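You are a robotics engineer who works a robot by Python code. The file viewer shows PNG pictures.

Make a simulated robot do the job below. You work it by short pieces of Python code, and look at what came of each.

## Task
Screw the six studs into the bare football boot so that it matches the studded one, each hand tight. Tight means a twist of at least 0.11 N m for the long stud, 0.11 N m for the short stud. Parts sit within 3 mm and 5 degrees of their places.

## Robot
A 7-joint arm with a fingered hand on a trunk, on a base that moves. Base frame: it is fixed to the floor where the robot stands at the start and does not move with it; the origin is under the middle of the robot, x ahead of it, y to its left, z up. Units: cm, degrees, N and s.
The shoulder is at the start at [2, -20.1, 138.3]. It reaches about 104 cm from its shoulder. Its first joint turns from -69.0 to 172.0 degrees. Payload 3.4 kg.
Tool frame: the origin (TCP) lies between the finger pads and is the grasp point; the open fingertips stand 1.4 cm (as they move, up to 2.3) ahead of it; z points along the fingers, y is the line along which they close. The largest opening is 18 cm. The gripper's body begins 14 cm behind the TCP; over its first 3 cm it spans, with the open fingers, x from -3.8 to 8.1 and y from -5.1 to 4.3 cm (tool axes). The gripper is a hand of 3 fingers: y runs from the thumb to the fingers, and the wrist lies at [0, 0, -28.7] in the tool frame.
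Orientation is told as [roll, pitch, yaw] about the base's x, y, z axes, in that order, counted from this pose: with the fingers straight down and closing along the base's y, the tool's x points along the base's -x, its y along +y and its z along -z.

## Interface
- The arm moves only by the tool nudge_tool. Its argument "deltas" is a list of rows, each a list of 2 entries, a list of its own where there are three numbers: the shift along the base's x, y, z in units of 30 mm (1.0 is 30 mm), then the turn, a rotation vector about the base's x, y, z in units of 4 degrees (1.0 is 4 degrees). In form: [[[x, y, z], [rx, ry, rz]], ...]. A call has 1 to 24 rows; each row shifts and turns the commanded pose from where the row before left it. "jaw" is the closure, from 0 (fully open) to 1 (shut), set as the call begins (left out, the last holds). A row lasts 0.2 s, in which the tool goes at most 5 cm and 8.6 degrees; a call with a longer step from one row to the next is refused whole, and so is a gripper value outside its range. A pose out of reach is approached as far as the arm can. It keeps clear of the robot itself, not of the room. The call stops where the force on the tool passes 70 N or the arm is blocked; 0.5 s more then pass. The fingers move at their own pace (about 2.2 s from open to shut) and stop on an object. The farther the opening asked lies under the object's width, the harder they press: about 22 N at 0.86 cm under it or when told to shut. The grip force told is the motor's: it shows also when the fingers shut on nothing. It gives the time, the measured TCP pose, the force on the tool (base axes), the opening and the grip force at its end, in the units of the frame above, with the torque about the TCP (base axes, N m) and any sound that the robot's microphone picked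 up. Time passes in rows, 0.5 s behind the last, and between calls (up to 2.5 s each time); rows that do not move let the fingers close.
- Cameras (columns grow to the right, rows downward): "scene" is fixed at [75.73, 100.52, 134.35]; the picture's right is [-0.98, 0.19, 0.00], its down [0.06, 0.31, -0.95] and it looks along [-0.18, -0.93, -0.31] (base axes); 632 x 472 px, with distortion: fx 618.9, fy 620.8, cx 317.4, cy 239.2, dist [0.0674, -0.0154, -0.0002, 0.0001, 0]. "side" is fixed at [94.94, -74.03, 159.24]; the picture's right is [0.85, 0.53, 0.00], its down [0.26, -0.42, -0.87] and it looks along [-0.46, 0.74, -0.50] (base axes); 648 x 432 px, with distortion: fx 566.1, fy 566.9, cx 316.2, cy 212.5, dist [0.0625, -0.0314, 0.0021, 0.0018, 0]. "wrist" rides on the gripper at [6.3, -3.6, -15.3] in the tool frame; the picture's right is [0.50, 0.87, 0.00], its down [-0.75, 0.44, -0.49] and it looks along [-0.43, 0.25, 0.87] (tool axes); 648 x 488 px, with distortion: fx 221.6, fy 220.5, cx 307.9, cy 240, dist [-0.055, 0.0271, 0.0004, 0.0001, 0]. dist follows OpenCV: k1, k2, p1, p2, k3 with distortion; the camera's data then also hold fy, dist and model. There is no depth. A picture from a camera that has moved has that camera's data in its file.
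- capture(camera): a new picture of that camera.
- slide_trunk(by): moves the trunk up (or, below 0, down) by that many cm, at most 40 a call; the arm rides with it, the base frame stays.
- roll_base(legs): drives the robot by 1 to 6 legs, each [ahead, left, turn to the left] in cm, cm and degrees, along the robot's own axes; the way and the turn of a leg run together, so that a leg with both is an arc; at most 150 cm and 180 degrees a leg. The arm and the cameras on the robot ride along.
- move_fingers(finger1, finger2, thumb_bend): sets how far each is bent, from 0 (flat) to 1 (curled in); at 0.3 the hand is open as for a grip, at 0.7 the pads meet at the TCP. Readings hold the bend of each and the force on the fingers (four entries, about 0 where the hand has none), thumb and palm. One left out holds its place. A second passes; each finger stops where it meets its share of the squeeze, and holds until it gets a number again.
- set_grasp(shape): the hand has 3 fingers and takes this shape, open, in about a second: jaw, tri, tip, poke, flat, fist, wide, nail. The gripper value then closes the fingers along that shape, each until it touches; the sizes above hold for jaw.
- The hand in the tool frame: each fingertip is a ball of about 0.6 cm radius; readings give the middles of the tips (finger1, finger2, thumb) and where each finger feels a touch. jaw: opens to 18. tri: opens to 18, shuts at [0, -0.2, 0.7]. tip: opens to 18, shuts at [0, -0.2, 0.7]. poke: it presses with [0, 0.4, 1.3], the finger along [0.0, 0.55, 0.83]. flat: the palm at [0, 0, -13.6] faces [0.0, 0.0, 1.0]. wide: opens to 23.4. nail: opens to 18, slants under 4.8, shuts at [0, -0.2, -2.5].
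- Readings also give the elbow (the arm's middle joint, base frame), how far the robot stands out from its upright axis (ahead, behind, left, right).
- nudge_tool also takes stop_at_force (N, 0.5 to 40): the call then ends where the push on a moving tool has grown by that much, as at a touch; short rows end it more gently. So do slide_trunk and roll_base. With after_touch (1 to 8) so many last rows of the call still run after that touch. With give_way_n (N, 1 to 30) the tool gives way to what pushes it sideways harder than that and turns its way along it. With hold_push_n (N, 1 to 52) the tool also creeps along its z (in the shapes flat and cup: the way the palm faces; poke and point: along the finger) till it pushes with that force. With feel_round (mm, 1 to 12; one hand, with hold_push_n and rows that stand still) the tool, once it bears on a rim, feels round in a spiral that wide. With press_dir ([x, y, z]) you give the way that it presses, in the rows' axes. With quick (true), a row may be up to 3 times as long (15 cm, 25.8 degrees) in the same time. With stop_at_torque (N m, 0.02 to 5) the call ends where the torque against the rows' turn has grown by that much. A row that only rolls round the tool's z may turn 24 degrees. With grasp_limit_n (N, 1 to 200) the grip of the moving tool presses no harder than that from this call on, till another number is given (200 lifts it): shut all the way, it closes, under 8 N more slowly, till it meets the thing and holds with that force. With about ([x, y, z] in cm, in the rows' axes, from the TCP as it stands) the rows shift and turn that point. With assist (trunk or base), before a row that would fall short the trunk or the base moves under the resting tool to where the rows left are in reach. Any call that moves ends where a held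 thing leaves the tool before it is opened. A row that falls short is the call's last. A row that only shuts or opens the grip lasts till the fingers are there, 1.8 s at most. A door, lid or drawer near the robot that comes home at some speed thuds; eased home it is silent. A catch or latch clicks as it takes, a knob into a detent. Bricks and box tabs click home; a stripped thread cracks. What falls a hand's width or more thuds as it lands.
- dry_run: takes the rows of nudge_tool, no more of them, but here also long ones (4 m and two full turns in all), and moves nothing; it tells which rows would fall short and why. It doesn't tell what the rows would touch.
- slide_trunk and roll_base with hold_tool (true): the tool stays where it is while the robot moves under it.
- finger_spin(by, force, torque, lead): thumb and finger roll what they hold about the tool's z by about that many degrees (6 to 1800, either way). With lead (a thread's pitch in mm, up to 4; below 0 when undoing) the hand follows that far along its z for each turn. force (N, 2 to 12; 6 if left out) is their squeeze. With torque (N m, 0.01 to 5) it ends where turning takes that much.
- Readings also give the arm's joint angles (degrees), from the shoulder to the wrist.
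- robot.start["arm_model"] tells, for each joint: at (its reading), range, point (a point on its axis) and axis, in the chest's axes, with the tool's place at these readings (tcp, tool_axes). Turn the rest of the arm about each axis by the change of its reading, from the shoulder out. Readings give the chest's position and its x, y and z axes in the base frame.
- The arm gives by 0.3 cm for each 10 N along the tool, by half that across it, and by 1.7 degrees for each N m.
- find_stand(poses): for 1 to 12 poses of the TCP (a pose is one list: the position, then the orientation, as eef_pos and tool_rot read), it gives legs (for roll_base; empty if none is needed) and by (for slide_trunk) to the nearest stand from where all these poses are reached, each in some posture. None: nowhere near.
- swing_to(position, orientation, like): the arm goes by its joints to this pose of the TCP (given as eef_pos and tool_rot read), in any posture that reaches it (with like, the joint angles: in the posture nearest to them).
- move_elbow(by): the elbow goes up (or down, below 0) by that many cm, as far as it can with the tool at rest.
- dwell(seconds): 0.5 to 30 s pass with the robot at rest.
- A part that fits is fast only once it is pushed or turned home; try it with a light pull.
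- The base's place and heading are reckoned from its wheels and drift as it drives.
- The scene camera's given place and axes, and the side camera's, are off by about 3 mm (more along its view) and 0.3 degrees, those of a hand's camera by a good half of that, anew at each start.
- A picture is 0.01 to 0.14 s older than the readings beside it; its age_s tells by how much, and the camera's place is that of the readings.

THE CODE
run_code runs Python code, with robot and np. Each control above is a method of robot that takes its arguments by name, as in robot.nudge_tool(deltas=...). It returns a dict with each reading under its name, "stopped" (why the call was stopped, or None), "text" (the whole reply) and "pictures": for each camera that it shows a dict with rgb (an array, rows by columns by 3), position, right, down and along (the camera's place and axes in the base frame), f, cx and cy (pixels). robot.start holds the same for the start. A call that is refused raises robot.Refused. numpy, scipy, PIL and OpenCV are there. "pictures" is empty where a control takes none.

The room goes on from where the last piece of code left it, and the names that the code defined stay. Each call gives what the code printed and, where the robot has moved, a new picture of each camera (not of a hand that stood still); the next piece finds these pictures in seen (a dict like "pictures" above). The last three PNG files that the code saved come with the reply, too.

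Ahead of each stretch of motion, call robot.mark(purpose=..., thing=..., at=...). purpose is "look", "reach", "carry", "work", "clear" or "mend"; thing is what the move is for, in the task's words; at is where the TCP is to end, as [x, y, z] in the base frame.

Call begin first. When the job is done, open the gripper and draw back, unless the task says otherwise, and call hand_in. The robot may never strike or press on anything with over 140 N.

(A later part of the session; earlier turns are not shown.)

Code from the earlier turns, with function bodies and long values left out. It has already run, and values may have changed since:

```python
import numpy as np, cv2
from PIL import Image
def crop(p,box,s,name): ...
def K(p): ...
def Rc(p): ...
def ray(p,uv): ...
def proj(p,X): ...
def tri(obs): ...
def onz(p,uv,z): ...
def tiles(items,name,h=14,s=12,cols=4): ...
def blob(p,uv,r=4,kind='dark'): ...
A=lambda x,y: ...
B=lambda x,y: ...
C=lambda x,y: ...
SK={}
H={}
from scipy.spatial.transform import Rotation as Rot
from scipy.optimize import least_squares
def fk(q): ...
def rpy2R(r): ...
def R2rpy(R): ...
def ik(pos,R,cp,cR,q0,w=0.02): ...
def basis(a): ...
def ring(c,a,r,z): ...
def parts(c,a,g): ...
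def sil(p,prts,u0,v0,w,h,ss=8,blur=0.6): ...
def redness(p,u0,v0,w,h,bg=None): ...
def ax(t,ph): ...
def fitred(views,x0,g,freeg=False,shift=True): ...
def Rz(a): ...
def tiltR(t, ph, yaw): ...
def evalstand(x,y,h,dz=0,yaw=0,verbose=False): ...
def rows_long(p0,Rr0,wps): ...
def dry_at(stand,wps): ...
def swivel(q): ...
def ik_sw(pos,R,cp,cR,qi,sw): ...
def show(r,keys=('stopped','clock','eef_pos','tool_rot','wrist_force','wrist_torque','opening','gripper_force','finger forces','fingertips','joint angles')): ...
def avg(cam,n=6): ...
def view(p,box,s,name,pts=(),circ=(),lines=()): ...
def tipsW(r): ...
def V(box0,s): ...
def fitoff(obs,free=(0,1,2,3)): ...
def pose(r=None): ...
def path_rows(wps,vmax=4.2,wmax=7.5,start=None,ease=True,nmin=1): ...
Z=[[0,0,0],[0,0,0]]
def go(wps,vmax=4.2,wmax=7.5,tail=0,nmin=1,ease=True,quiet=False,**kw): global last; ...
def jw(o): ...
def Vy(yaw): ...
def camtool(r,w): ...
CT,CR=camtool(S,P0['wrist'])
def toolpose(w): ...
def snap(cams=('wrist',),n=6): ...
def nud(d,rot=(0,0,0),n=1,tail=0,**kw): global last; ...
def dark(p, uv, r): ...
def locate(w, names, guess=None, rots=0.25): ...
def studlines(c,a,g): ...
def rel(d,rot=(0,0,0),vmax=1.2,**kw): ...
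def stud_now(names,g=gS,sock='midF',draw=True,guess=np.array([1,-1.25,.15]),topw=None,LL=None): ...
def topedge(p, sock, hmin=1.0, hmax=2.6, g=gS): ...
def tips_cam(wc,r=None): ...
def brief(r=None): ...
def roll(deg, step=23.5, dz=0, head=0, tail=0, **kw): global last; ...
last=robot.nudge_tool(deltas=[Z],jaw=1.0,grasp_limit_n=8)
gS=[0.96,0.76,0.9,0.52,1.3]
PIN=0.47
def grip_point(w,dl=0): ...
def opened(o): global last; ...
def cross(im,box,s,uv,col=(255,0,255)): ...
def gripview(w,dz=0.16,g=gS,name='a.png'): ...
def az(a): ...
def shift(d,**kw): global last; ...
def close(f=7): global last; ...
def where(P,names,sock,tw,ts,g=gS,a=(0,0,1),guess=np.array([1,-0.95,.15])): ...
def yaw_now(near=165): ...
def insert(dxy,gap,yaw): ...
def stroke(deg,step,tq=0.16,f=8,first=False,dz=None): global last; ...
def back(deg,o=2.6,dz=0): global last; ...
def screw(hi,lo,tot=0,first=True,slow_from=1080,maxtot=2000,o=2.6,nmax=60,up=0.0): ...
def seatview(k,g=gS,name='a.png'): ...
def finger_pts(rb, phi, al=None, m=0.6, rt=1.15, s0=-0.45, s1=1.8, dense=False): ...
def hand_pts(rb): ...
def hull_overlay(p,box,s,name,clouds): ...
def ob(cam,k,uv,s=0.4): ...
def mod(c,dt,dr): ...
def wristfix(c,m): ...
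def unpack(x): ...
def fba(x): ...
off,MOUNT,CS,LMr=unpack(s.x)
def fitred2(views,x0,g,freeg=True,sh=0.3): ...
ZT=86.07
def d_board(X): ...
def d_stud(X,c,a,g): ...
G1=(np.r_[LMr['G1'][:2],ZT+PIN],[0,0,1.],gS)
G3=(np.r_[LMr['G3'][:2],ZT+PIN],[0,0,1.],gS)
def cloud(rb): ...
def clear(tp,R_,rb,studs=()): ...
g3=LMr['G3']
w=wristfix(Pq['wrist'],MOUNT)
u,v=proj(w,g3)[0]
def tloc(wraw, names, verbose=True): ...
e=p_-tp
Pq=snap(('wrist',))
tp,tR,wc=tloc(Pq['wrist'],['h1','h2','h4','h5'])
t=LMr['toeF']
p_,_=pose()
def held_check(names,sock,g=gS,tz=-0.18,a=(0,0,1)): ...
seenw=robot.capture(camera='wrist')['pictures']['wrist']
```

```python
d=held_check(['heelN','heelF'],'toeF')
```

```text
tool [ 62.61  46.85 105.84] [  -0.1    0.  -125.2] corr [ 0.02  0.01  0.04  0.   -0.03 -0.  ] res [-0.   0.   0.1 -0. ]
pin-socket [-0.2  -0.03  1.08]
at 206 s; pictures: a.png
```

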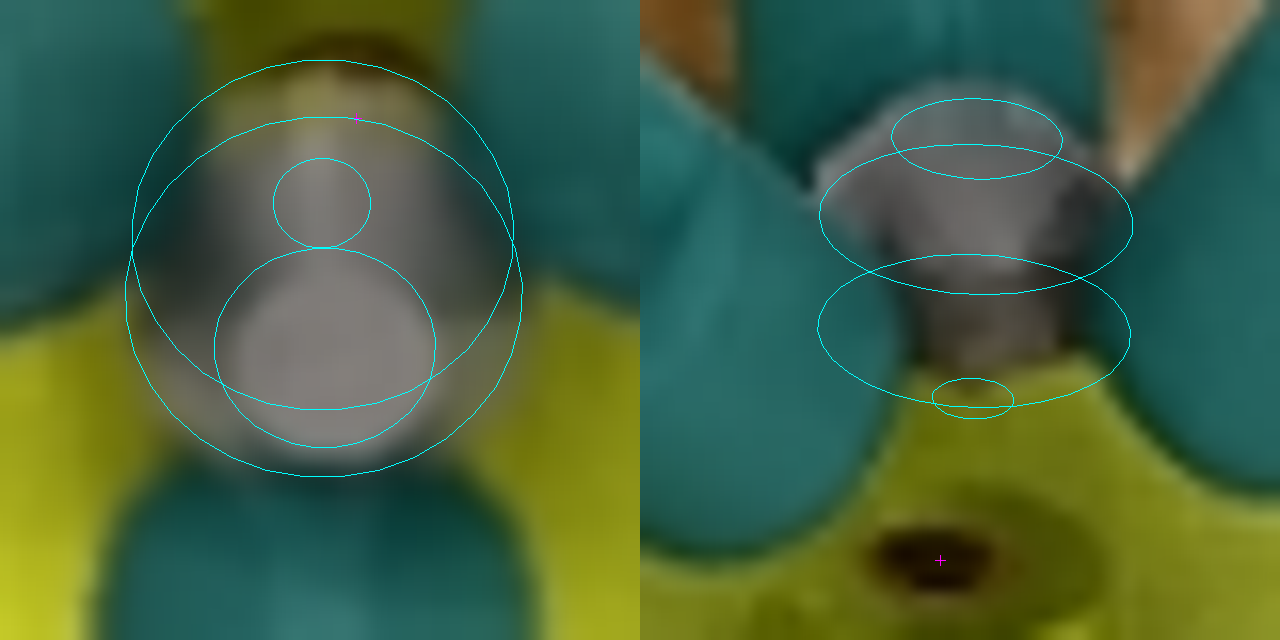

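```python
def stroke(deg,step,tq=0.19,f=9,first=False,dz=None):
    global last
    y0=last['tool_rot'][2]
    if not first: last=robot.nudge_tool(deltas=[Z],jaw=1.0,grasp_limit_n=f)
    roll(deg,step=step,dz=-0.08*deg/360 if dz is None else dz,stop_at_torque=tq)
    return deg if not last['stopped'] else (y0-last['tool_rot'][2])%360
dep=insert([0.18,0.04],1.22,235)
if 0.1<dep<0.38:
    robot.mark(purpose="work",thing="short stud",at=[t[0],t[1],104.25])
    tot=screw(295,35,up=0.06,slow_from=1300)
seatview('toeF')
```

```text
t209.2 p[62.87, 47.01, 104.36] r[0.2, 0.1, -125.3] F[0.2, -0.4, 2.5] T[-0.01, -0.01, -0.03] o1.64 ff[9.7, 10.2, 9.1] j2 134.4 j7 -76.8 stopped in row 7: the force on the tool changed by as much as was asked; the commanded pose now lies on the row's line, as far along as the tool got 
pin depth 0.2
t212.6 p[62.88, 46.88, 104.28] r[0.0, -0.2, 35.2] F[-2.0, 1.5, 0.0] T[-0.01, 0.02, 0.03] o1.64 ff[7.4, 6.8, 6.5] j2 139.4 j7 118.7  
t221.0 p[62.86, 46.87, 104.45] r[0.1, -0.4, 34.9] F[0.7, 2.1, -0.1] T[0.04, -0.03, 0.0] o1.78 ff[7.1, 8.8, 7.2] j2 139.1 j7 119.4  
t228.9 p[62.97, 46.95, 104.45] r[0.2, -0.2, 35.4] F[-0.4, -1.0, 0.6] T[-0.04, 0.0, -0.01] o1.46 ff[8.4, 8.1, 9.1] j2 139.3 j7 118.5  
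t237.2 p[62.81, 46.95, 104.58] r[0.3, -0.4, 35.0] F[-1.7, 1.7, -0.2] T[0.02, 0.01, 0.04] o1.81 ff[8.2, 8.0, 6.9] j2 139.1 j7 118.8  
t245.3 p[62.95, 46.98, 104.99] r[0.3, -0.3, 35.1] F[0.0, 1.2, 2.9] T[0.0, 0.01, 0.01] o1.67 ff[3.3, 3.8, 3.1] j2 139.1 j7 118.9  
t255.5 p[62.82, 46.96, 105.16] r[0.3, -0.5, 35.3] F[0.6, -1.2, 5.0] T[-0.03, -0.02, 0.05] o1.21 ff[3.9, 3.7, 5.1] j2 139.3 j7 118.6  
t266.2 p[62.92, 47.02, 105.48] r[0.1, -0.3, 35.1] F[0.8, -0.8, 7.4] T[-0.05, -0.01, 0.03] o1.12 ff[3.9, 0.1, 7.3] j2 139.8 j7 118.0  
t277.3 p[62.82, 47.06, 105.55] r[0.1, -0.4, 34.7] F[-0.2, 1.4, 7.2] T[-0.01, 0.03, 0.05] o0.87 ff[5.0, 4.1, 5.2] j2 139.9 j7 118.4  
total 2019
at 277 s; pictures: scene, wrist, side, a.png
```

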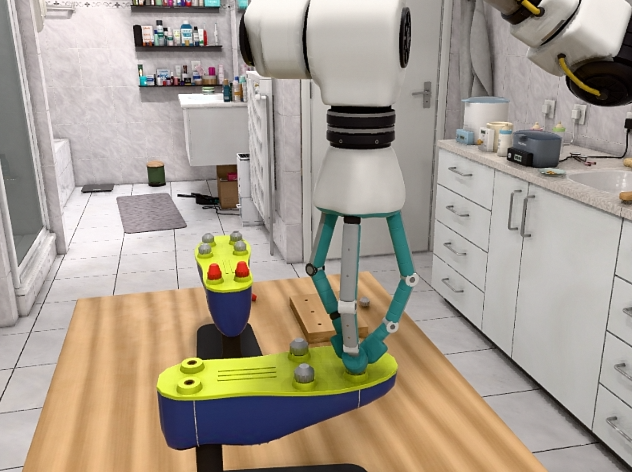

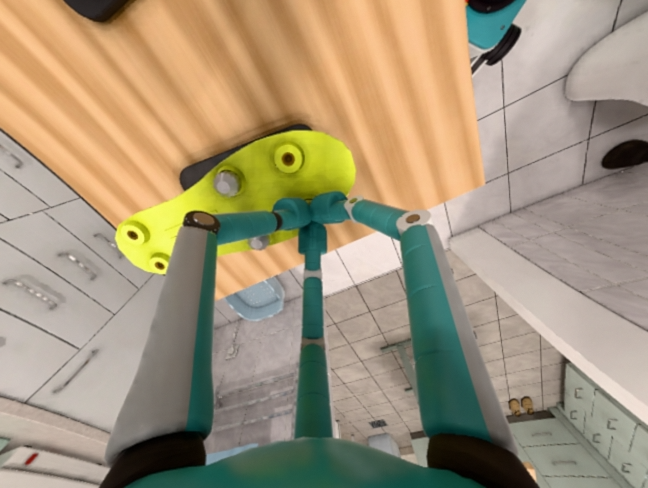

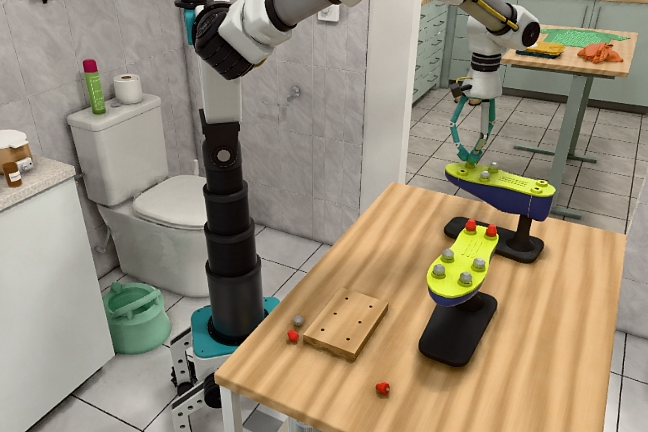

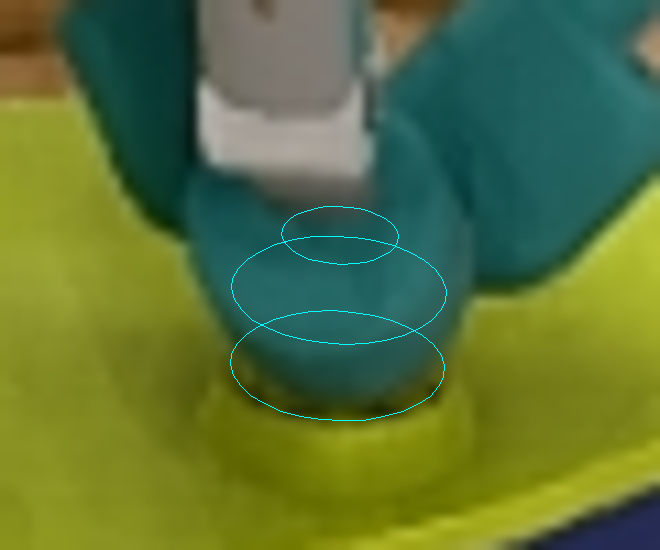

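```python
def back(deg,tgt,o=2.6,gain=0.7):
    # open, then wind back while returning to the stud's axis and rim height
    global last
    last=robot.nudge_tool(deltas=[Z],jaw=jw(o)) if last['gripper_force']>0.5 else last
    p_,R_=pose();d=np.array(tgt)-p_;d=np.where(np.abs(d)>0.25,d,d*gain)
    n=int(np.ceil(deg/23.5))
    last=robot.nudge_tool(deltas=[[(d/3/n).tolist(),[0,0,deg/n/4]]]*n)
    if last['stopped']: brief()
robot.mark(purpose="mend",thing="short stud",at=[62.87,46.95,104.25])
opened(2.7);brief()
TG=np.array([62.87,46.95,104.25])
try:
    back(200,TG);brief()
except robot.Refused as e: print('refused',e)
seatview('toeF')
```

```text
t279.1 p[62.78, 47.04, 105.46] r[0.1, -0.3, 34.8] F[0.4, 0.4, 0.0] T[0.02, -0.03, 0.02] o2.7 ff[0.1, 0.0, 0.0] j2 140.2 j7 118.6  
t281.5 p[63.0, 46.9, 104.04] r[-0.3, -0.1, -125.1] F[0.6, -0.4, 0.6] T[-0.01, -0.01, 0.02] o2.74 ff[0.0, 0.0, 0.0] j2 131.9 j7 -75.8
at 281 s; pictures: scene, wrist, side, a.png
```

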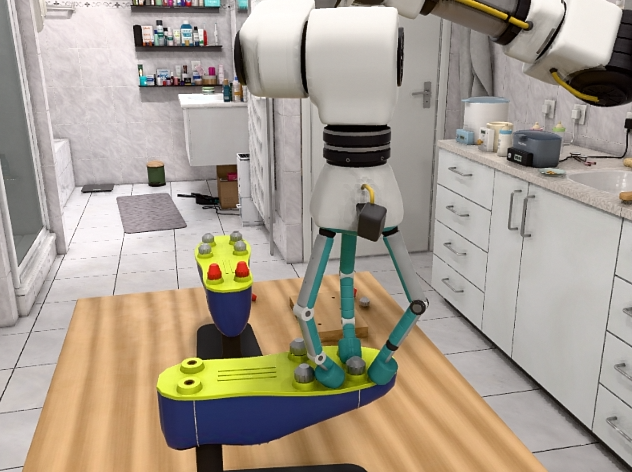

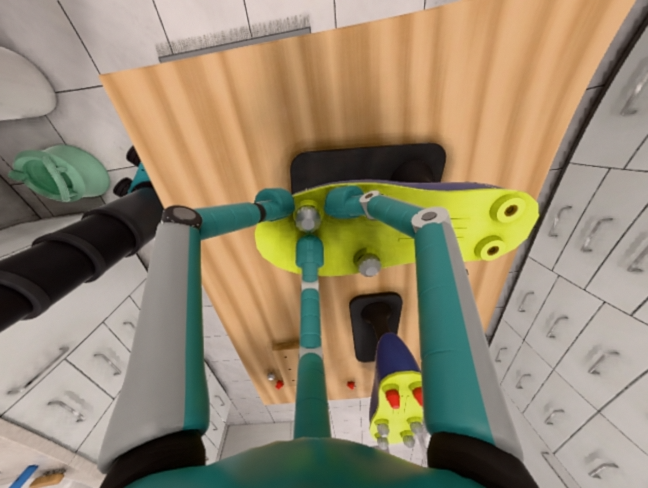

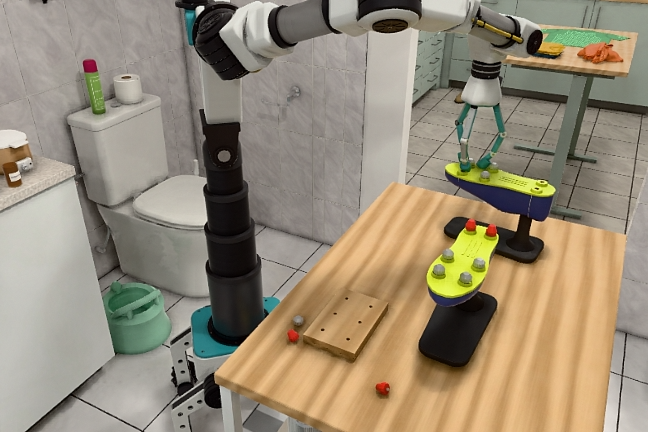

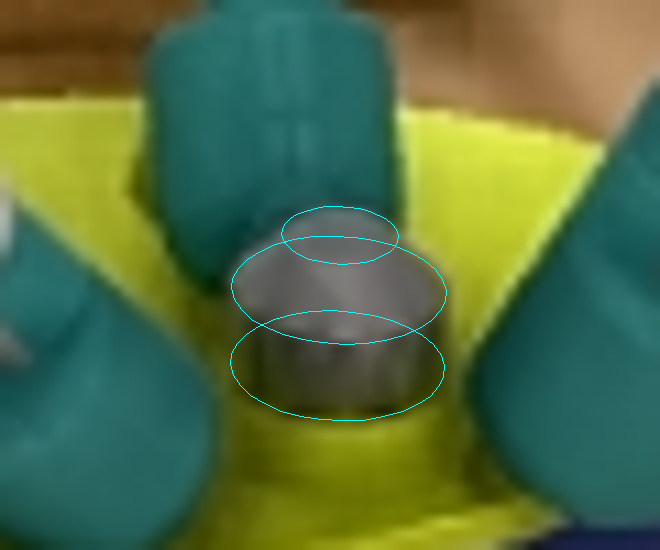

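```python
robot.mark(purpose="work",thing="short stud",at=[62.87,46.95,104.22])
shift([-0.15,0.03,0.17]);close(9)
roll(190,step=8,stop_at_torque=0.19);print(last['fingertips'],last.get('touch'))
```

```text
t283.1 p[62.96, 46.83, 104.13] r[-0.3, -0.1, -125.2] F[0.0, 1.1, 0.5] T[0.01, -0.02, 0.06] o1.55 ff[6.2, 5.0, 6.3] j2 132.0 j7 -75.6  
[[1.2, 0.76, 0.67], [-1.22, 0.69, 0.77], [-0.09, -1.41, 0.72]] [[0.89, 0.51, 0.8], [-0.8, 0.5, 0.79], [-0.03, -0.98, 0.69]]
t286.2 p[62.89, 46.83, 104.04] r[-0.1, -0.1, 174.0] F[3.5, 0.2, -0.1] T[-0.01, 0.0, 0.16] o1.54 ff[9.9, 12.1, 8.3] j2 135.3 j7 -16.9 stopped in row 9: the torque grew by the amount asked; the commanded pose is now the measured one 
[[1.18, 0.19, 0.76], [-0.9, 0.98, 0.67], [-0.01, -1.32, 0.8]] [[0.82, 0.18, 0.7], [-0.79, 0.61, 0.74], [-0.03, -0.86, 0.67]]
at 286 s; pictures: scene, wrist, side
```

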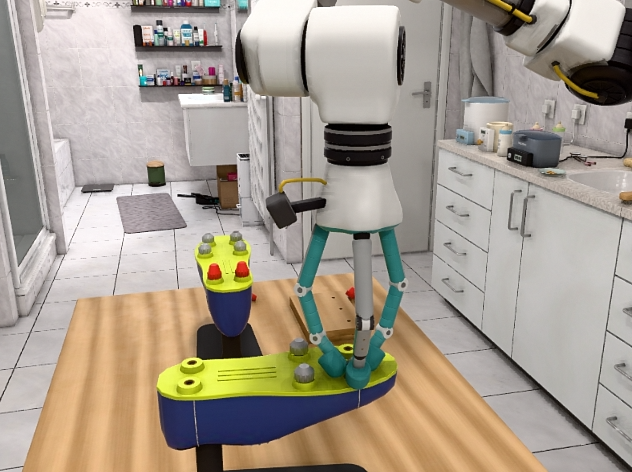

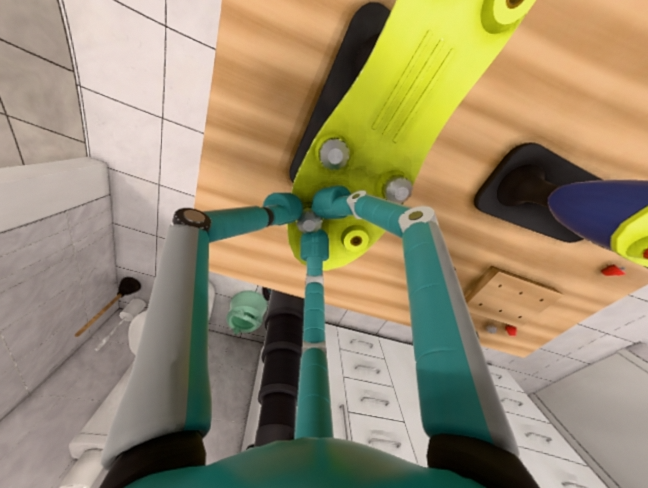

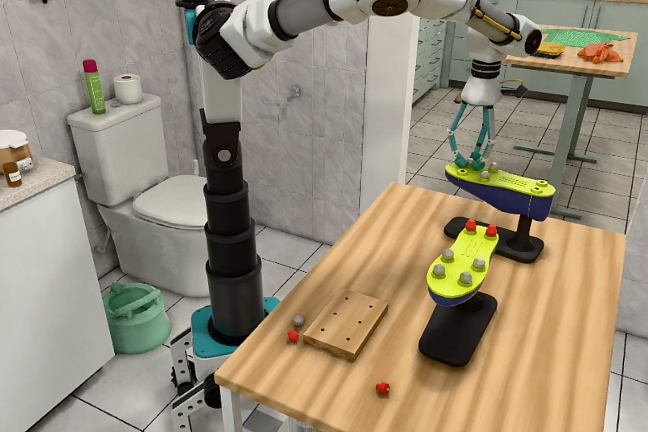

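```python
robot.mark(purpose="clear",thing="short stud",at=[62.9,46.8,107])
opened(2.65);brief()
g1=LMr['G1']
robot.mark(purpose="reach",thing="short stud",at=[g1[0],g1[1],87.75])
p_,_=pose()
go([(p_+[0,0,2.7],Vy(174)),([60,40,109],Vy(172)),([52,12,103],Vy(168)),([g1[0],g1[1]+0.3,94],Vy(165)),([g1[0],g1[1],90.6],Vy(165))],quiet=True);brief();print(last['joint angles'],last['elbow'])
Pq=snap(('wrist',));print({k:proj(wristfix(Pq['wrist'],MOUNT),LMr[k])[0].round() for k in H})
for yaw in range(190,290,8):
    S_=[(LMr[k],[0,0,1.],gS) for k in('toeF','midN','midF')];print(yaw,clear(LMr['toeN']+[0,0,1.15],Vy(yaw),1.72,S_)[2:])
```

```text
t287.6 p[62.8, 46.94, 104.11] r[-0.1, -0.1, 174.0] F[0.2, 0.8, -0.4] T[0.01, -0.01, -0.03] o2.78 ff[0.0, 0.0, 0.0] j2 135.3 j7 -17.0  
t292.4 p[47.81, -4.52, 90.45] r[0.2, 0.0, 165.1] F[0.2, 0.0, -0.8] T[0.0, 0.0, 0.01] o2.77 ff[0.1, 0.1, 0.1] j2 31.0 j7 -59.0  
[-57.0, 31.0, 71.2, 118.8, -115.5, 103.0, -59.0] [16.61, -15.86, 113.2]
{'h1': array([339., 143.]), 'h2': array([269., 127.]), 'h3': array([196., 110.]), 'h4': array([361.,  58.]), 'h5': array([281.,  35.]), 'h6': array([193.,  10.])}
190 [-0.04, 0.29, 3.41]
198 [0.17, 0.11, 3.25]
206 [0.43, 0.07, 3.0]
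214 [0.68, 0.15, 2.76]
222 [0.91, 0.35, 2.51]
230 [1.16, 0.66, 2.29]
238 [1.28, 0.92, 2.09]
246 [1.04, 1.2, 1.99]
254 [0.77, 1.44, 1.95]
262 [0.52, 1.7, 2.02]
270 [0.2, 1.63, 2.18]
278 [-0.04, 1.39, 2.39]
286 [-0.2, 1.14, 2.65]
at 292 s; pictures: scene, wrist, side
```

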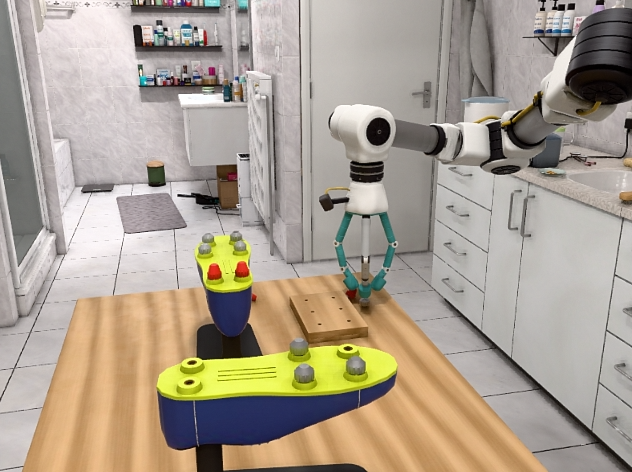

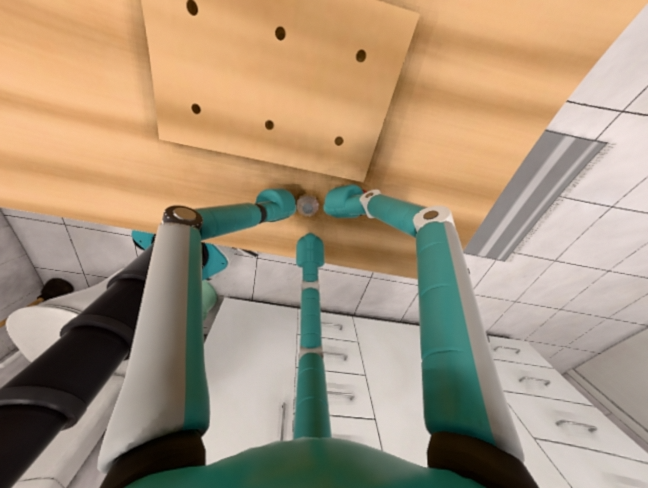

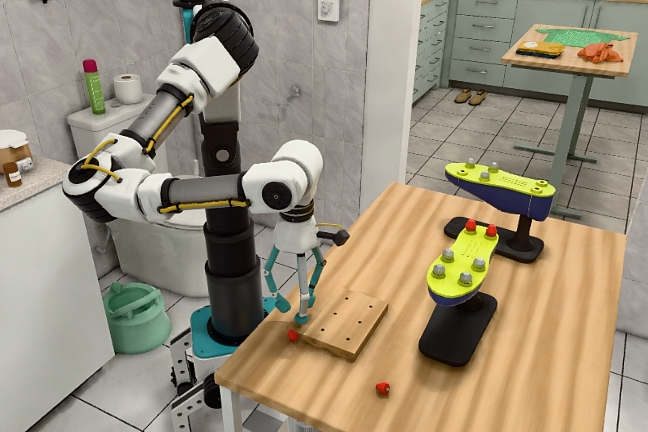

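```python
tp,tR,wc=tloc(Pq['wrist'],['h1','h2','h3','h4','h5'])
view(wc,(280,180,340,230),10,'b.png',lines=studlines(*G1)[:3])
p_,_=pose();e=p_-tp
go([(np.r_[g1[:2],89.8]+e,Vy(166)),(np.r_[g1[:2],87.8]+e,Vy(166))],vmax=0.5,quiet=True,stop_at_force=2.5,jaw=jw(2.4));brief()
Pq=snap(('wrist',));tp,tR,wc=tloc(Pq['wrist'],['h1','h2','h3','h4','h5'])
view(wc,(280,190,340,250),12,'a.png',lines=studlines(np.r_[tp[:2],ZT+PIN],[0,0,1],gS)[:3])
```

```text
tool [47.78 -4.62 90.65] [  0.2  -0.3 165.2] corr [-0.11 -0.06  0.09 -0.03  0.07 -0.1 ] res [ 0.2  0.4  0.   0.   0.  -0.1 -0.3 -0.   0.  -0.1]
t294.5 p[47.84, -4.26, 87.73] r[0.2, -0.1, 165.7] F[0.2, -0.4, -0.3] T[0.03, 0.02, -0.01] o2.37 ff[0.0, 0.0, 0.1] j2 29.9 j7 -60.1  
Traceback (most recent call last):
  File "code54", line 6, in <module>
    Pq=snap(('wrist',));tp,tR,wc=tloc(Pq['wrist'],['h1','h2','h3','h4','h5'])
                                 ~~~~^^^^^^^^^^^^^^^^^^^^^^^^^^^^^^^^^^^^^^^^
  File "code47", line 7, in tloc
    rad=max(rad,3);a=g['rgb'][int(u[1])-rad:int(u[1])+rad+1,int(u[0])-rad:int(u[0])+rad+1,1].astype(float);a=cv2.GaussianBlur(a,(0,0),1.2)
                                                                                                             ~~~~~~~~~~~~~~~~^^^^^^^^^^^^^
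cv2.error: OpenCV(4.12.0) /io/opencv/modules/imgproc/src/smooth.dispatch.cpp:618: error: (-215:Assertion failed) !_src.empty() in function 'GaussianBlur'
at 294 s; pictures: scene, wrist, side, b.png
```

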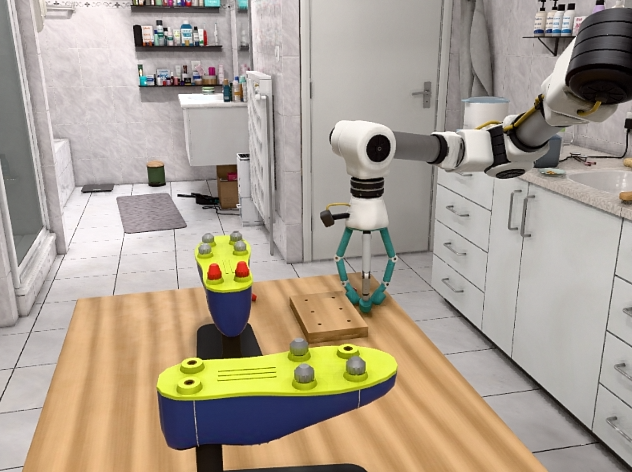

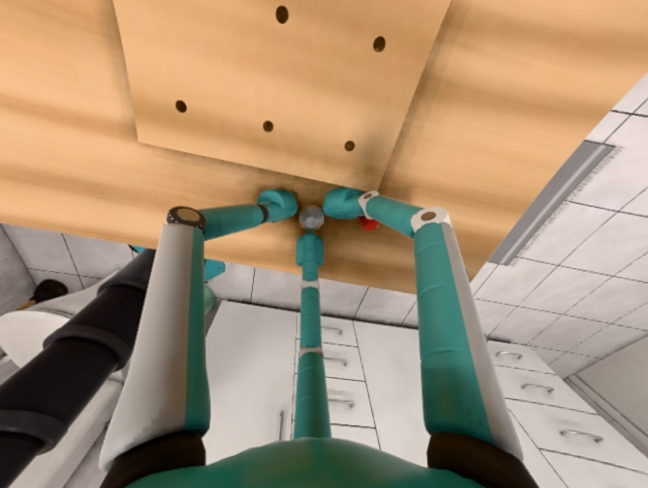

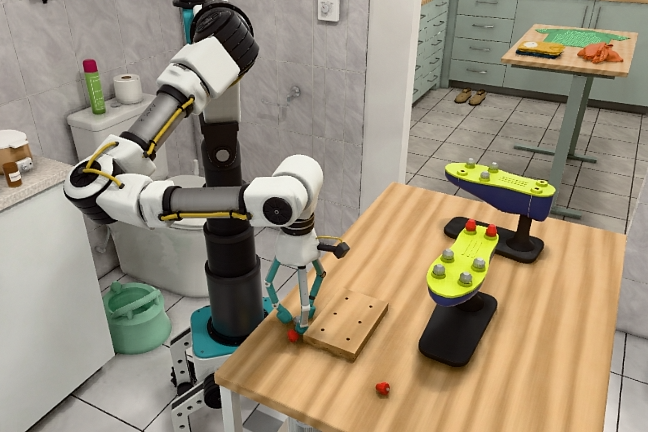

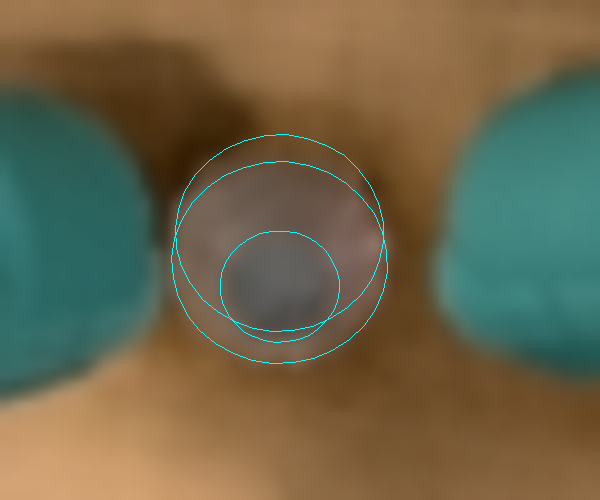

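```python
tp,tR,wc=tloc(Pq['wrist'],['h1','h2','h3','h4']);print(g1[:2]-tp[:2])
view(wc,(280,190,340,250),12,'a.png',lines=studlines(np.r_[tp[:2],ZT+PIN],[0,0,1],gS)[:3])
```

```text
tool [47.71 -4.33 87.86] [  0.2  -0.2 165.7] corr [ 0.18 -0.05  0.06 -0.04 -0.03 -0.02] res [ 0.2  0.4  0.1  0.   0.  -0.2 -0.3 -0.1]
[ 0.05743509 -0.11574828]
at 294 s; pictures: a.png
```

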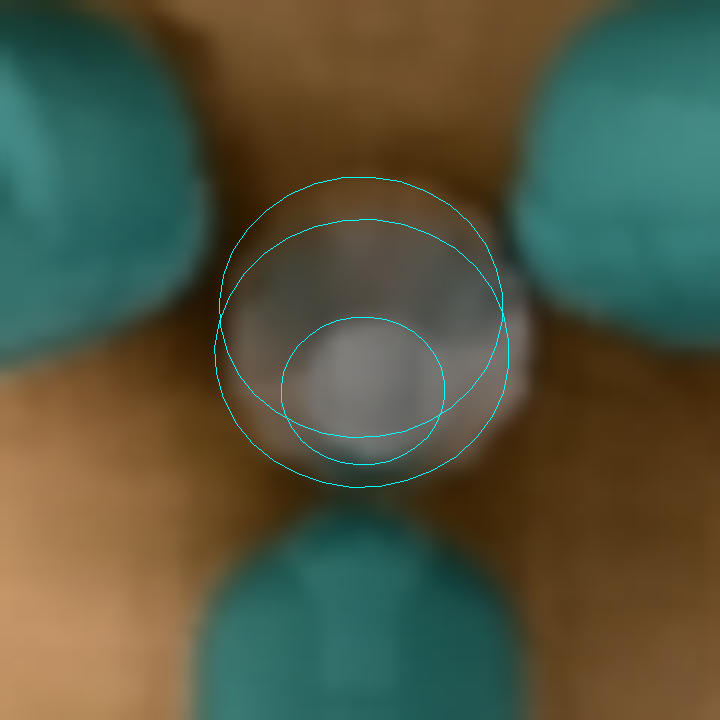

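```python
shift([0.04,-0.11,-0.07]);close(7);assert last['opening']>1.1
t=LMr['toeN']
robot.mark(purpose="carry",thing="short stud",at=[t[0],t[1],104.4])
p_,_=pose()
go([(p_+[0,0,3],Vy(166)),([51,8,101],Vy(195)),([58,32,109],Vy(250)),([t[0]-0.2,t[1]-0.8,108],Vy(268)),([t[0],t[1],105.8],Vy(270))],grasp_limit_n=10,wmax=8.0,quiet=True);brief();print(last['fingertips'],last.get('touch'),last['joint angles'])
seenw=robot.capture(camera='wrist')['pictures']['wrist'];print({k:proj(wristfix(seenw,MOUNT),LMr[k])[0].round() for k in SK})
```

```text
t296.0 p[47.92, -4.49, 87.6] r[0.2, -0.1, 165.7] F[0.2, 0.1, -0.2] T[0.05, -0.01, 0.01] o1.54 ff[6.2, 6.4, 6.8] j2 29.9 j7 -60.4  
[[1.15, 0.81, 0.65], [-1.19, 0.61, 0.7], [-0.01, -1.22, 0.68]] [[0.94, 0.59, 0.72], [-0.83, 0.42, 0.68], [0.03, -0.82, 0.7]]
t300.2 p[62.51, 42.59, 105.85] r[-0.4, 0.1, -89.8] F[-0.2, 0.1, 0.2] T[0.03, 0.03, 0.0] o1.51 ff[9.0, 8.7, 8.2] j2 124.4 j7 -110.6  
[[1.25, 0.68, 0.7], [-1.19, 0.61, 0.7], [-0.01, -1.22, 0.68]] [[0.85, 0.52, 0.69], [-0.8, 0.49, 0.72], [-0.03, -0.83, 0.7]] [-52.4, 124.4, 41.6, 92.3, -69.6, 74.4, -110.6]
{'toeN': array([309., 212.]), 'toeF': array([340., 168.]), 'midN': array([354., 241.]), 'midF': array([395., 195.]), 'heelN': array([438., 285.]), 'heelF': array([467., 261.])}
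at 300 s; pictures: scene, wrist, side
```

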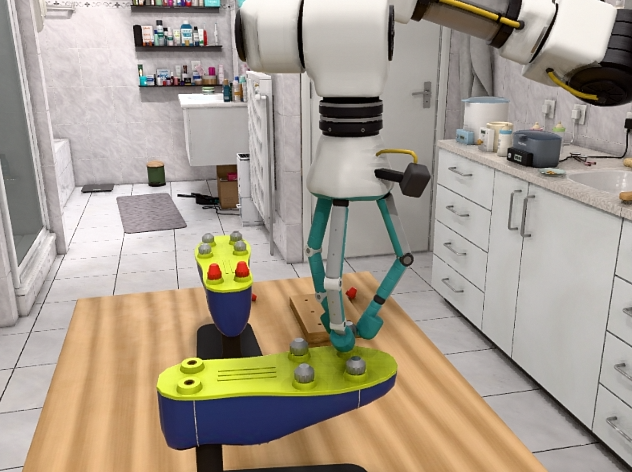

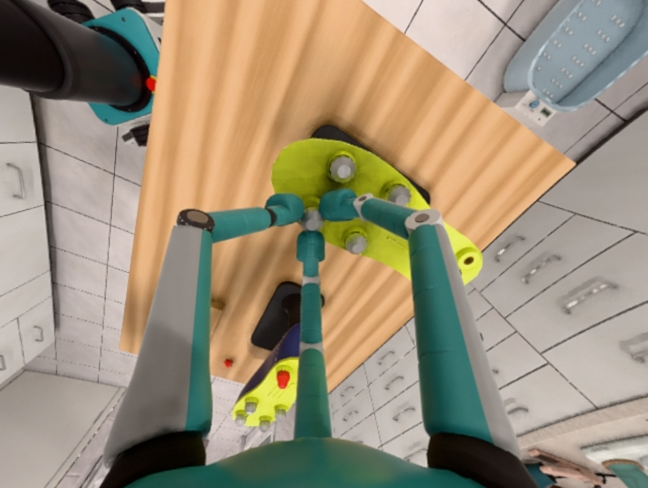

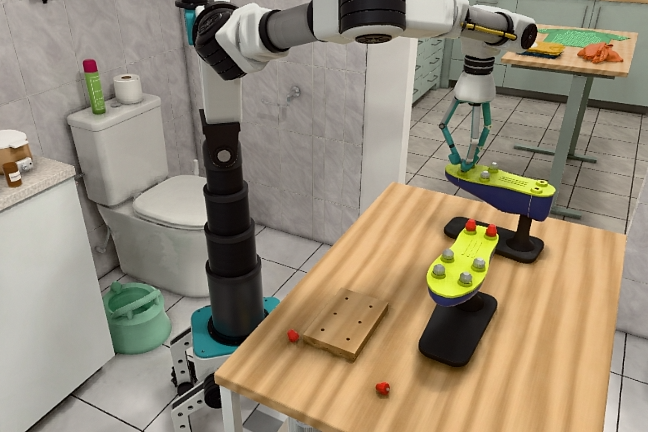

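```python
Pq=snap(('wrist','scene'));tp,tR,wc=tloc(Pq['wrist'],['heelF'])
top=tp+tR@np.array([0,0,-0.2]);print(top-[0,0,1.77]-LMr['toeN'])
ls=sum([studlines(LMr[k],[0,0,1],gS)[1:3] for k in('toeF','midN','midF')],[])+studlines(top-[0,0,1.3],[0,0,1],gS)[1:3]
view(wc,(285,145,420,262),9,'a.png',lines=ls)
s_=dict(CS['sc']);s_['rgb']=Pq['scene']['rgb'];u,v=proj(s_,top)[0];view(s_,(u-22,v-10,u+22,v+32),14,'b.png',lines=studlines(top-[0,0,1.3],[0,0,1],gS),pts=[LMr['toeN']])
```

```text
tool [ 62.44  42.56 105.87] [ -0.4  -0.1 -89.6] corr [-0.02 -0.05 -0.02 -0.03  0.02 -0.03] res [-0.  0.]
[-0.06155797  0.1591211   1.10699015]
at 300 s; pictures: a.png, b.png
```

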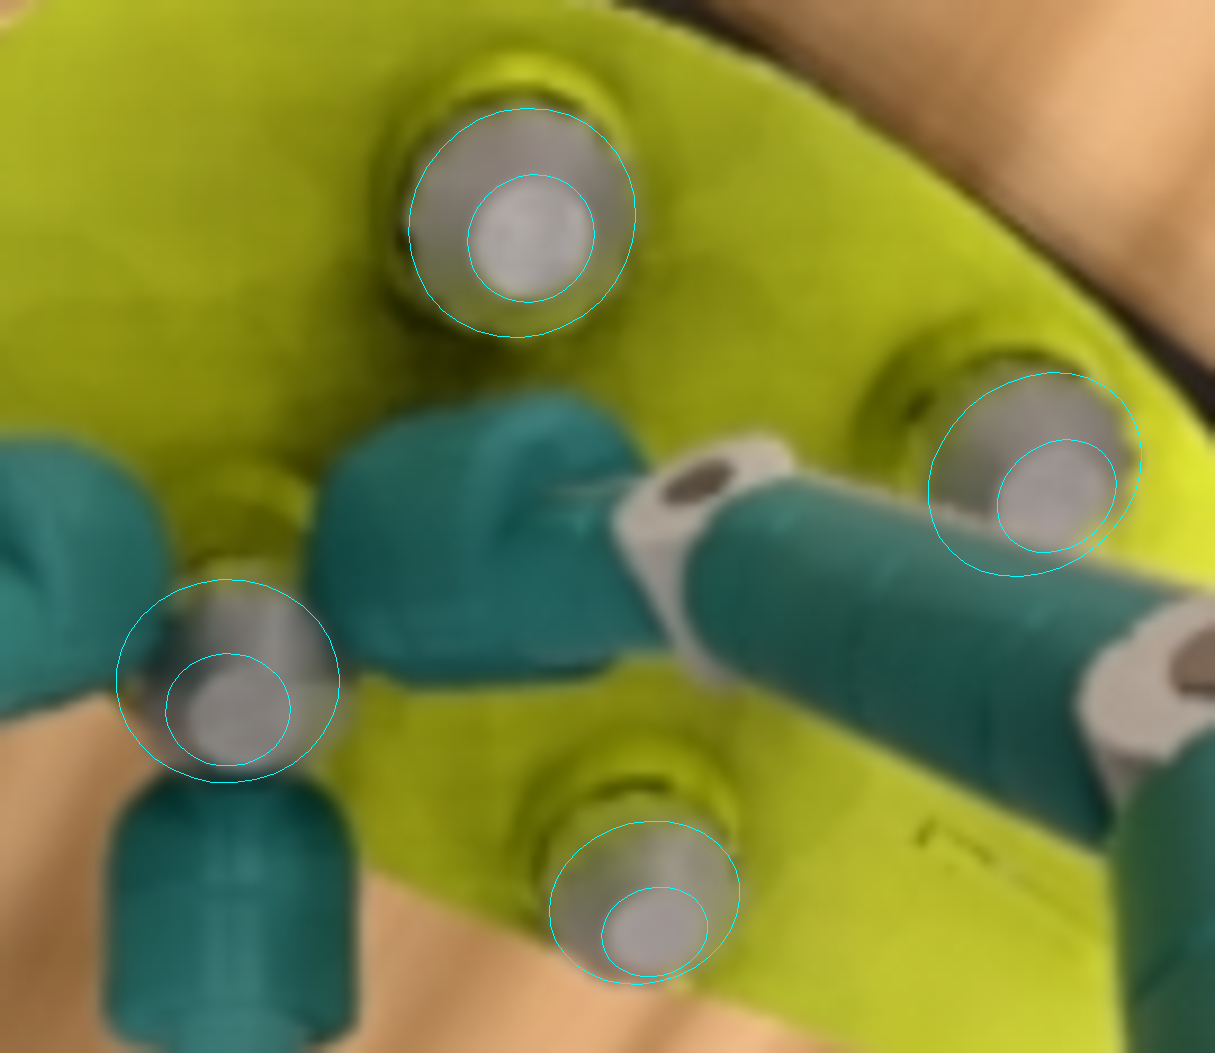

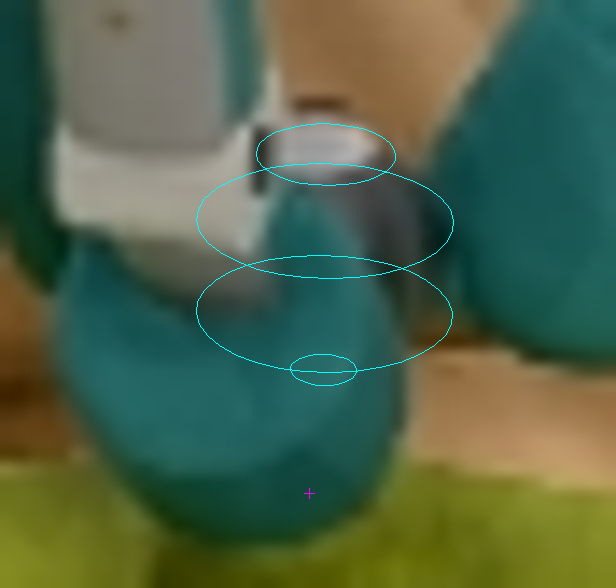

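```python
def screw2(hi,lo,xy,z0,z1,tot=0,first=True,slow_from=1330,maxtot=1800,o=2.5,nmax=60,tq=0.19,f=9,log=4):
    global last
    mid=(hi+lo)/2
    for i in range(nmax):
        zt=z0+(z1-z0)*min(1,tot/1480)
        if not first:
            deg=hi-yaw_now(mid);n=int(np.ceil(deg/23.5));d=np.r_[xy,zt]-pose()[0];d=np.clip(d*0.6,-0.25,0.25)
            last=robot.nudge_tool(deltas=[Z]+[[(d/3/n).tolist(),[0,0,deg/n/4]]]*n,jaw=jw(o))
            if last['stopped']: brief();return tot
            if np.linalg.norm(last['wrist_force'])>5 or max(last['finger forces'])>1.5: print('touch while open');brief();return tot
        y0=yaw_now(mid);deg=y0-lo;n=int(np.ceil(deg/(9 if tot+deg>slow_from else 14 if first else 20)))
        rows=[[[0,0,-0.08*deg/360/3/n],[0,0,-deg/n/4]]]*n
        if first: last=robot.nudge_tool(deltas=rows,stop_at_torque=tq)
        else: last=robot.nudge_tool(deltas=[Z]+rows,jaw=1.0,grasp_limit_n=f,stop_at_torque=tq)
        first=False;tot+=y0-yaw_now(mid)
        bad=min(last['finger forces'][j] for j in(0,1,4))<3 or abs(last['eef_pos'][2]-zt)>0.35
        if i%log==0 or last['stopped'] or bad: print(round(tot),end=' ');brief()
        if last['stopped'] or tot>maxtot or bad: break
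    print('total',round(tot));return tot
dep=insert([-0.04,-0.2],1.17,270)
if 0.1<dep<0.38:
    robot.mark(purpose="work",thing="short stud",at=[t[0],t[1],104.25])
    XY=(np.array(last['eef_pos'][:2])+t[:2]+[0.05,0])/2
    tot=screw2(271,199,XY,104.38,104.24,nmax=5,log=1)
seatview('toeN')
```

```text
t303.7 p[62.42, 42.53, 104.44] r[0.2, 0.0, -90.3] F[2.4, 0.0, 0.9] T[-0.03, -0.03, 0.01] o1.51 ff[10.0, 10.4, 8.1] j2 124.3 j7 -109.2 stopped in row 9: the force on the tool changed by as much as was asked; the commanded pose now lies on the row's line, as far along as the tool got 
pin depth 0.24
71 t305.8 p[62.47, 42.58, 104.43] r[-0.1, 0.2, -160.9] F[1.4, 2.6, 0.6] T[0.04, 0.0, -0.01] o1.51 ff[9.7, 8.6, 10.5] j2 127.1 j7 -40.3  
143 t310.7 p[62.43, 42.46, 104.25] r[0.0, -0.1, -161.1] F[-1.1, 4.2, 0.2] T[0.06, 0.0, 0.02] o1.34 ff[7.7, 7.0, 11.1] j2 126.8 j7 -40.1  
215 t315.1 p[62.32, 42.46, 104.38] r[0.0, 0.2, -161.3] F[-1.8, 2.6, 0.5] T[0.02, 0.04, 0.02] o1.48 ff[7.0, 6.8, 10.1] j2 126.5 j7 -39.5  
288 t319.3 p[62.42, 42.37, 104.41] r[0.0, 0.1, -161.2] F[-1.2, 1.5, -0.4] T[0.01, 0.03, -0.03] o1.57 ff[8.5, 7.0, 10.1] j2 126.7 j7 -39.9  
360 t323.5 p[62.56, 42.33, 104.4] r[0.2, 0.0, -161.0] F[-0.6, 2.2, 0.2] T[0.04, 0.04, 0.04] o1.58 ff[6.2, 4.2, 7.8] j2 126.6 j7 -40.1  
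total 360
at 324 s; pictures: scene, wrist, side, a.png
```

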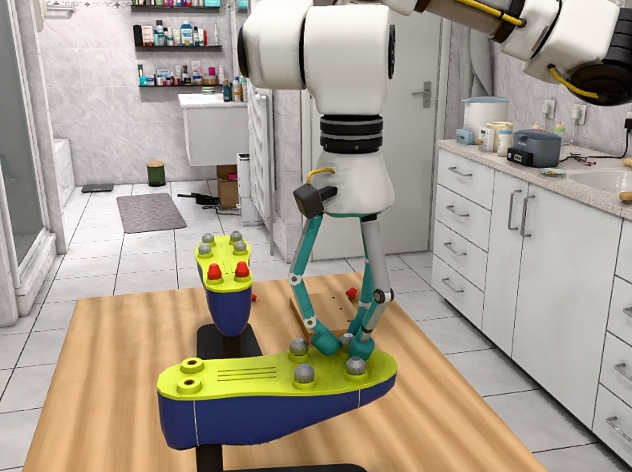

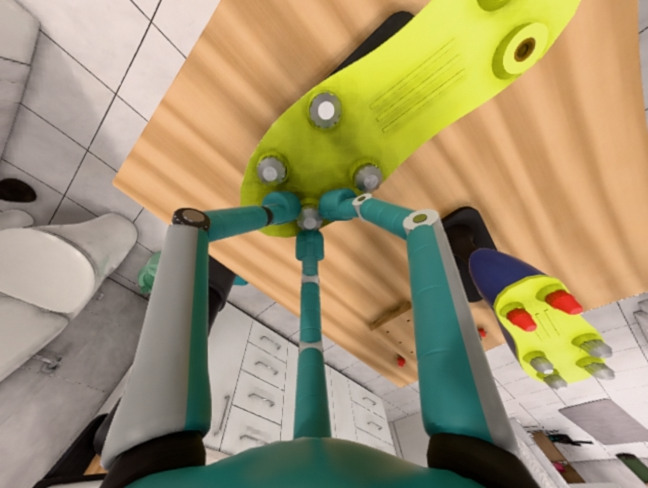

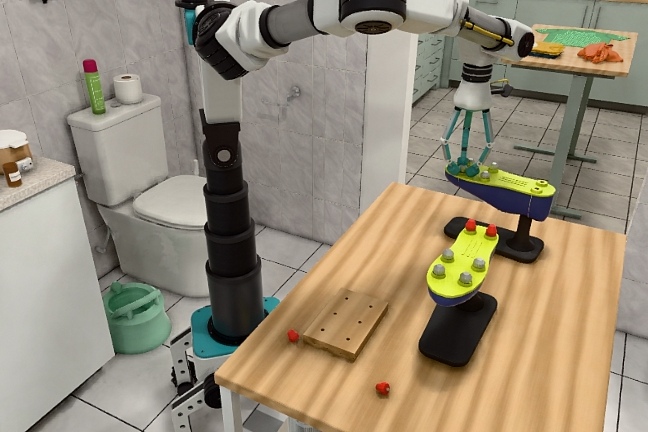

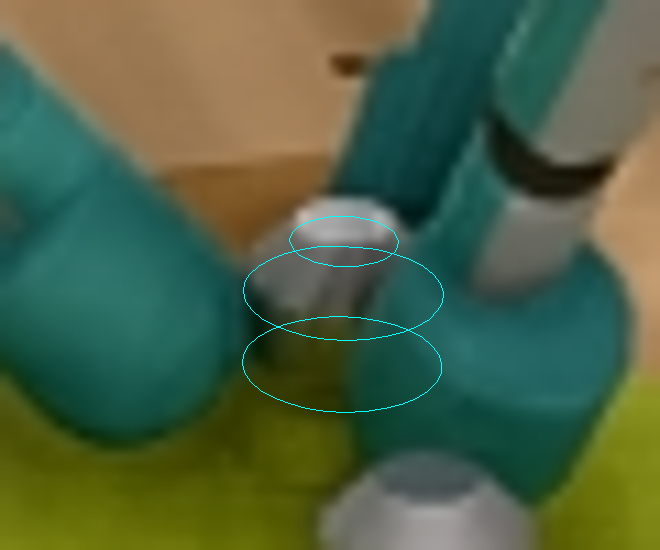

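```python
XY=XY+[-0.02,0.06]
tot=screw2(271,199,XY,104.38,104.24,tot=tot,first=False,log=3)
seatview('toeN');print(last['fingertips'],last.get('touch'))
```

```text
432 t328.1 p[62.58, 42.54, 104.26] r[0.1, 0.0, -161.2] F[-1.3, 1.2, 0.2] T[0.0, 0.0, 0.01] o1.72 ff[7.1, 6.3, 7.4] j2 126.7 j7 -39.9  
648 t342.1 p[62.48, 42.5, 104.37] r[0.0, -0.2, -160.8] F[-0.8, 2.9, 0.8] T[-0.01, 0.0, 0.04] o1.66 ff[8.8, 7.7, 7.8] j2 126.8 j7 -40.4  
864 t355.9 p[62.51, 42.51, 104.31] r[0.2, 0.1, -160.7] F[2.3, 4.9, 0.8] T[0.03, -0.02, 0.04] o1.47 ff[9.7, 7.1, 8.8] j2 126.7 j7 -40.0  
1081 t371.6 p[62.29, 42.58, 104.28] r[0.0, 0.0, -161.1] F[-0.6, 5.6, 0.6] T[0.05, 0.05, 0.01] o1.43 ff[9.0, 6.5, 9.5] j2 126.6 j7 -39.9  
1298 t385.7 p[62.44, 42.47, 104.27] r[-0.1, -0.2, -161.0] F[-1.3, 3.1, -0.3] T[0.03, 0.0, 0.01] o1.71 ff[7.5, 6.9, 9.5] j2 126.6 j7 -40.3  
1513 t401.4 p[62.44, 42.49, 104.24] r[0.0, 0.0, -160.6] F[1.2, 1.3, 0.5] T[-0.02, -0.03, 0.06] o1.72 ff[8.4, 6.3, 8.1] j2 126.9 j7 -40.5  
1580 t407.0 p[62.51, 42.6, 104.27] r[-0.2, 0.0, -155.8] F[2.9, 0.8, 0.5] T[0.0, -0.01, 0.18] o1.65 ff[11.4, 9.9, 6.1] j2 126.8 j7 -45.2 stopped in row 9: the torque grew by the amount asked; the commanded pose is now the measured one 
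total 1580
[[1.34, 0.07, 0.69], [-1.11, 0.92, 0.72], [0.06, -1.24, 0.58]] [[0.99, 0.15, 0.72], [-0.8, 0.59, 0.67], [0.07, -0.83, 0.57]]
at 407 s; pictures: scene, wrist, side, a.png
```

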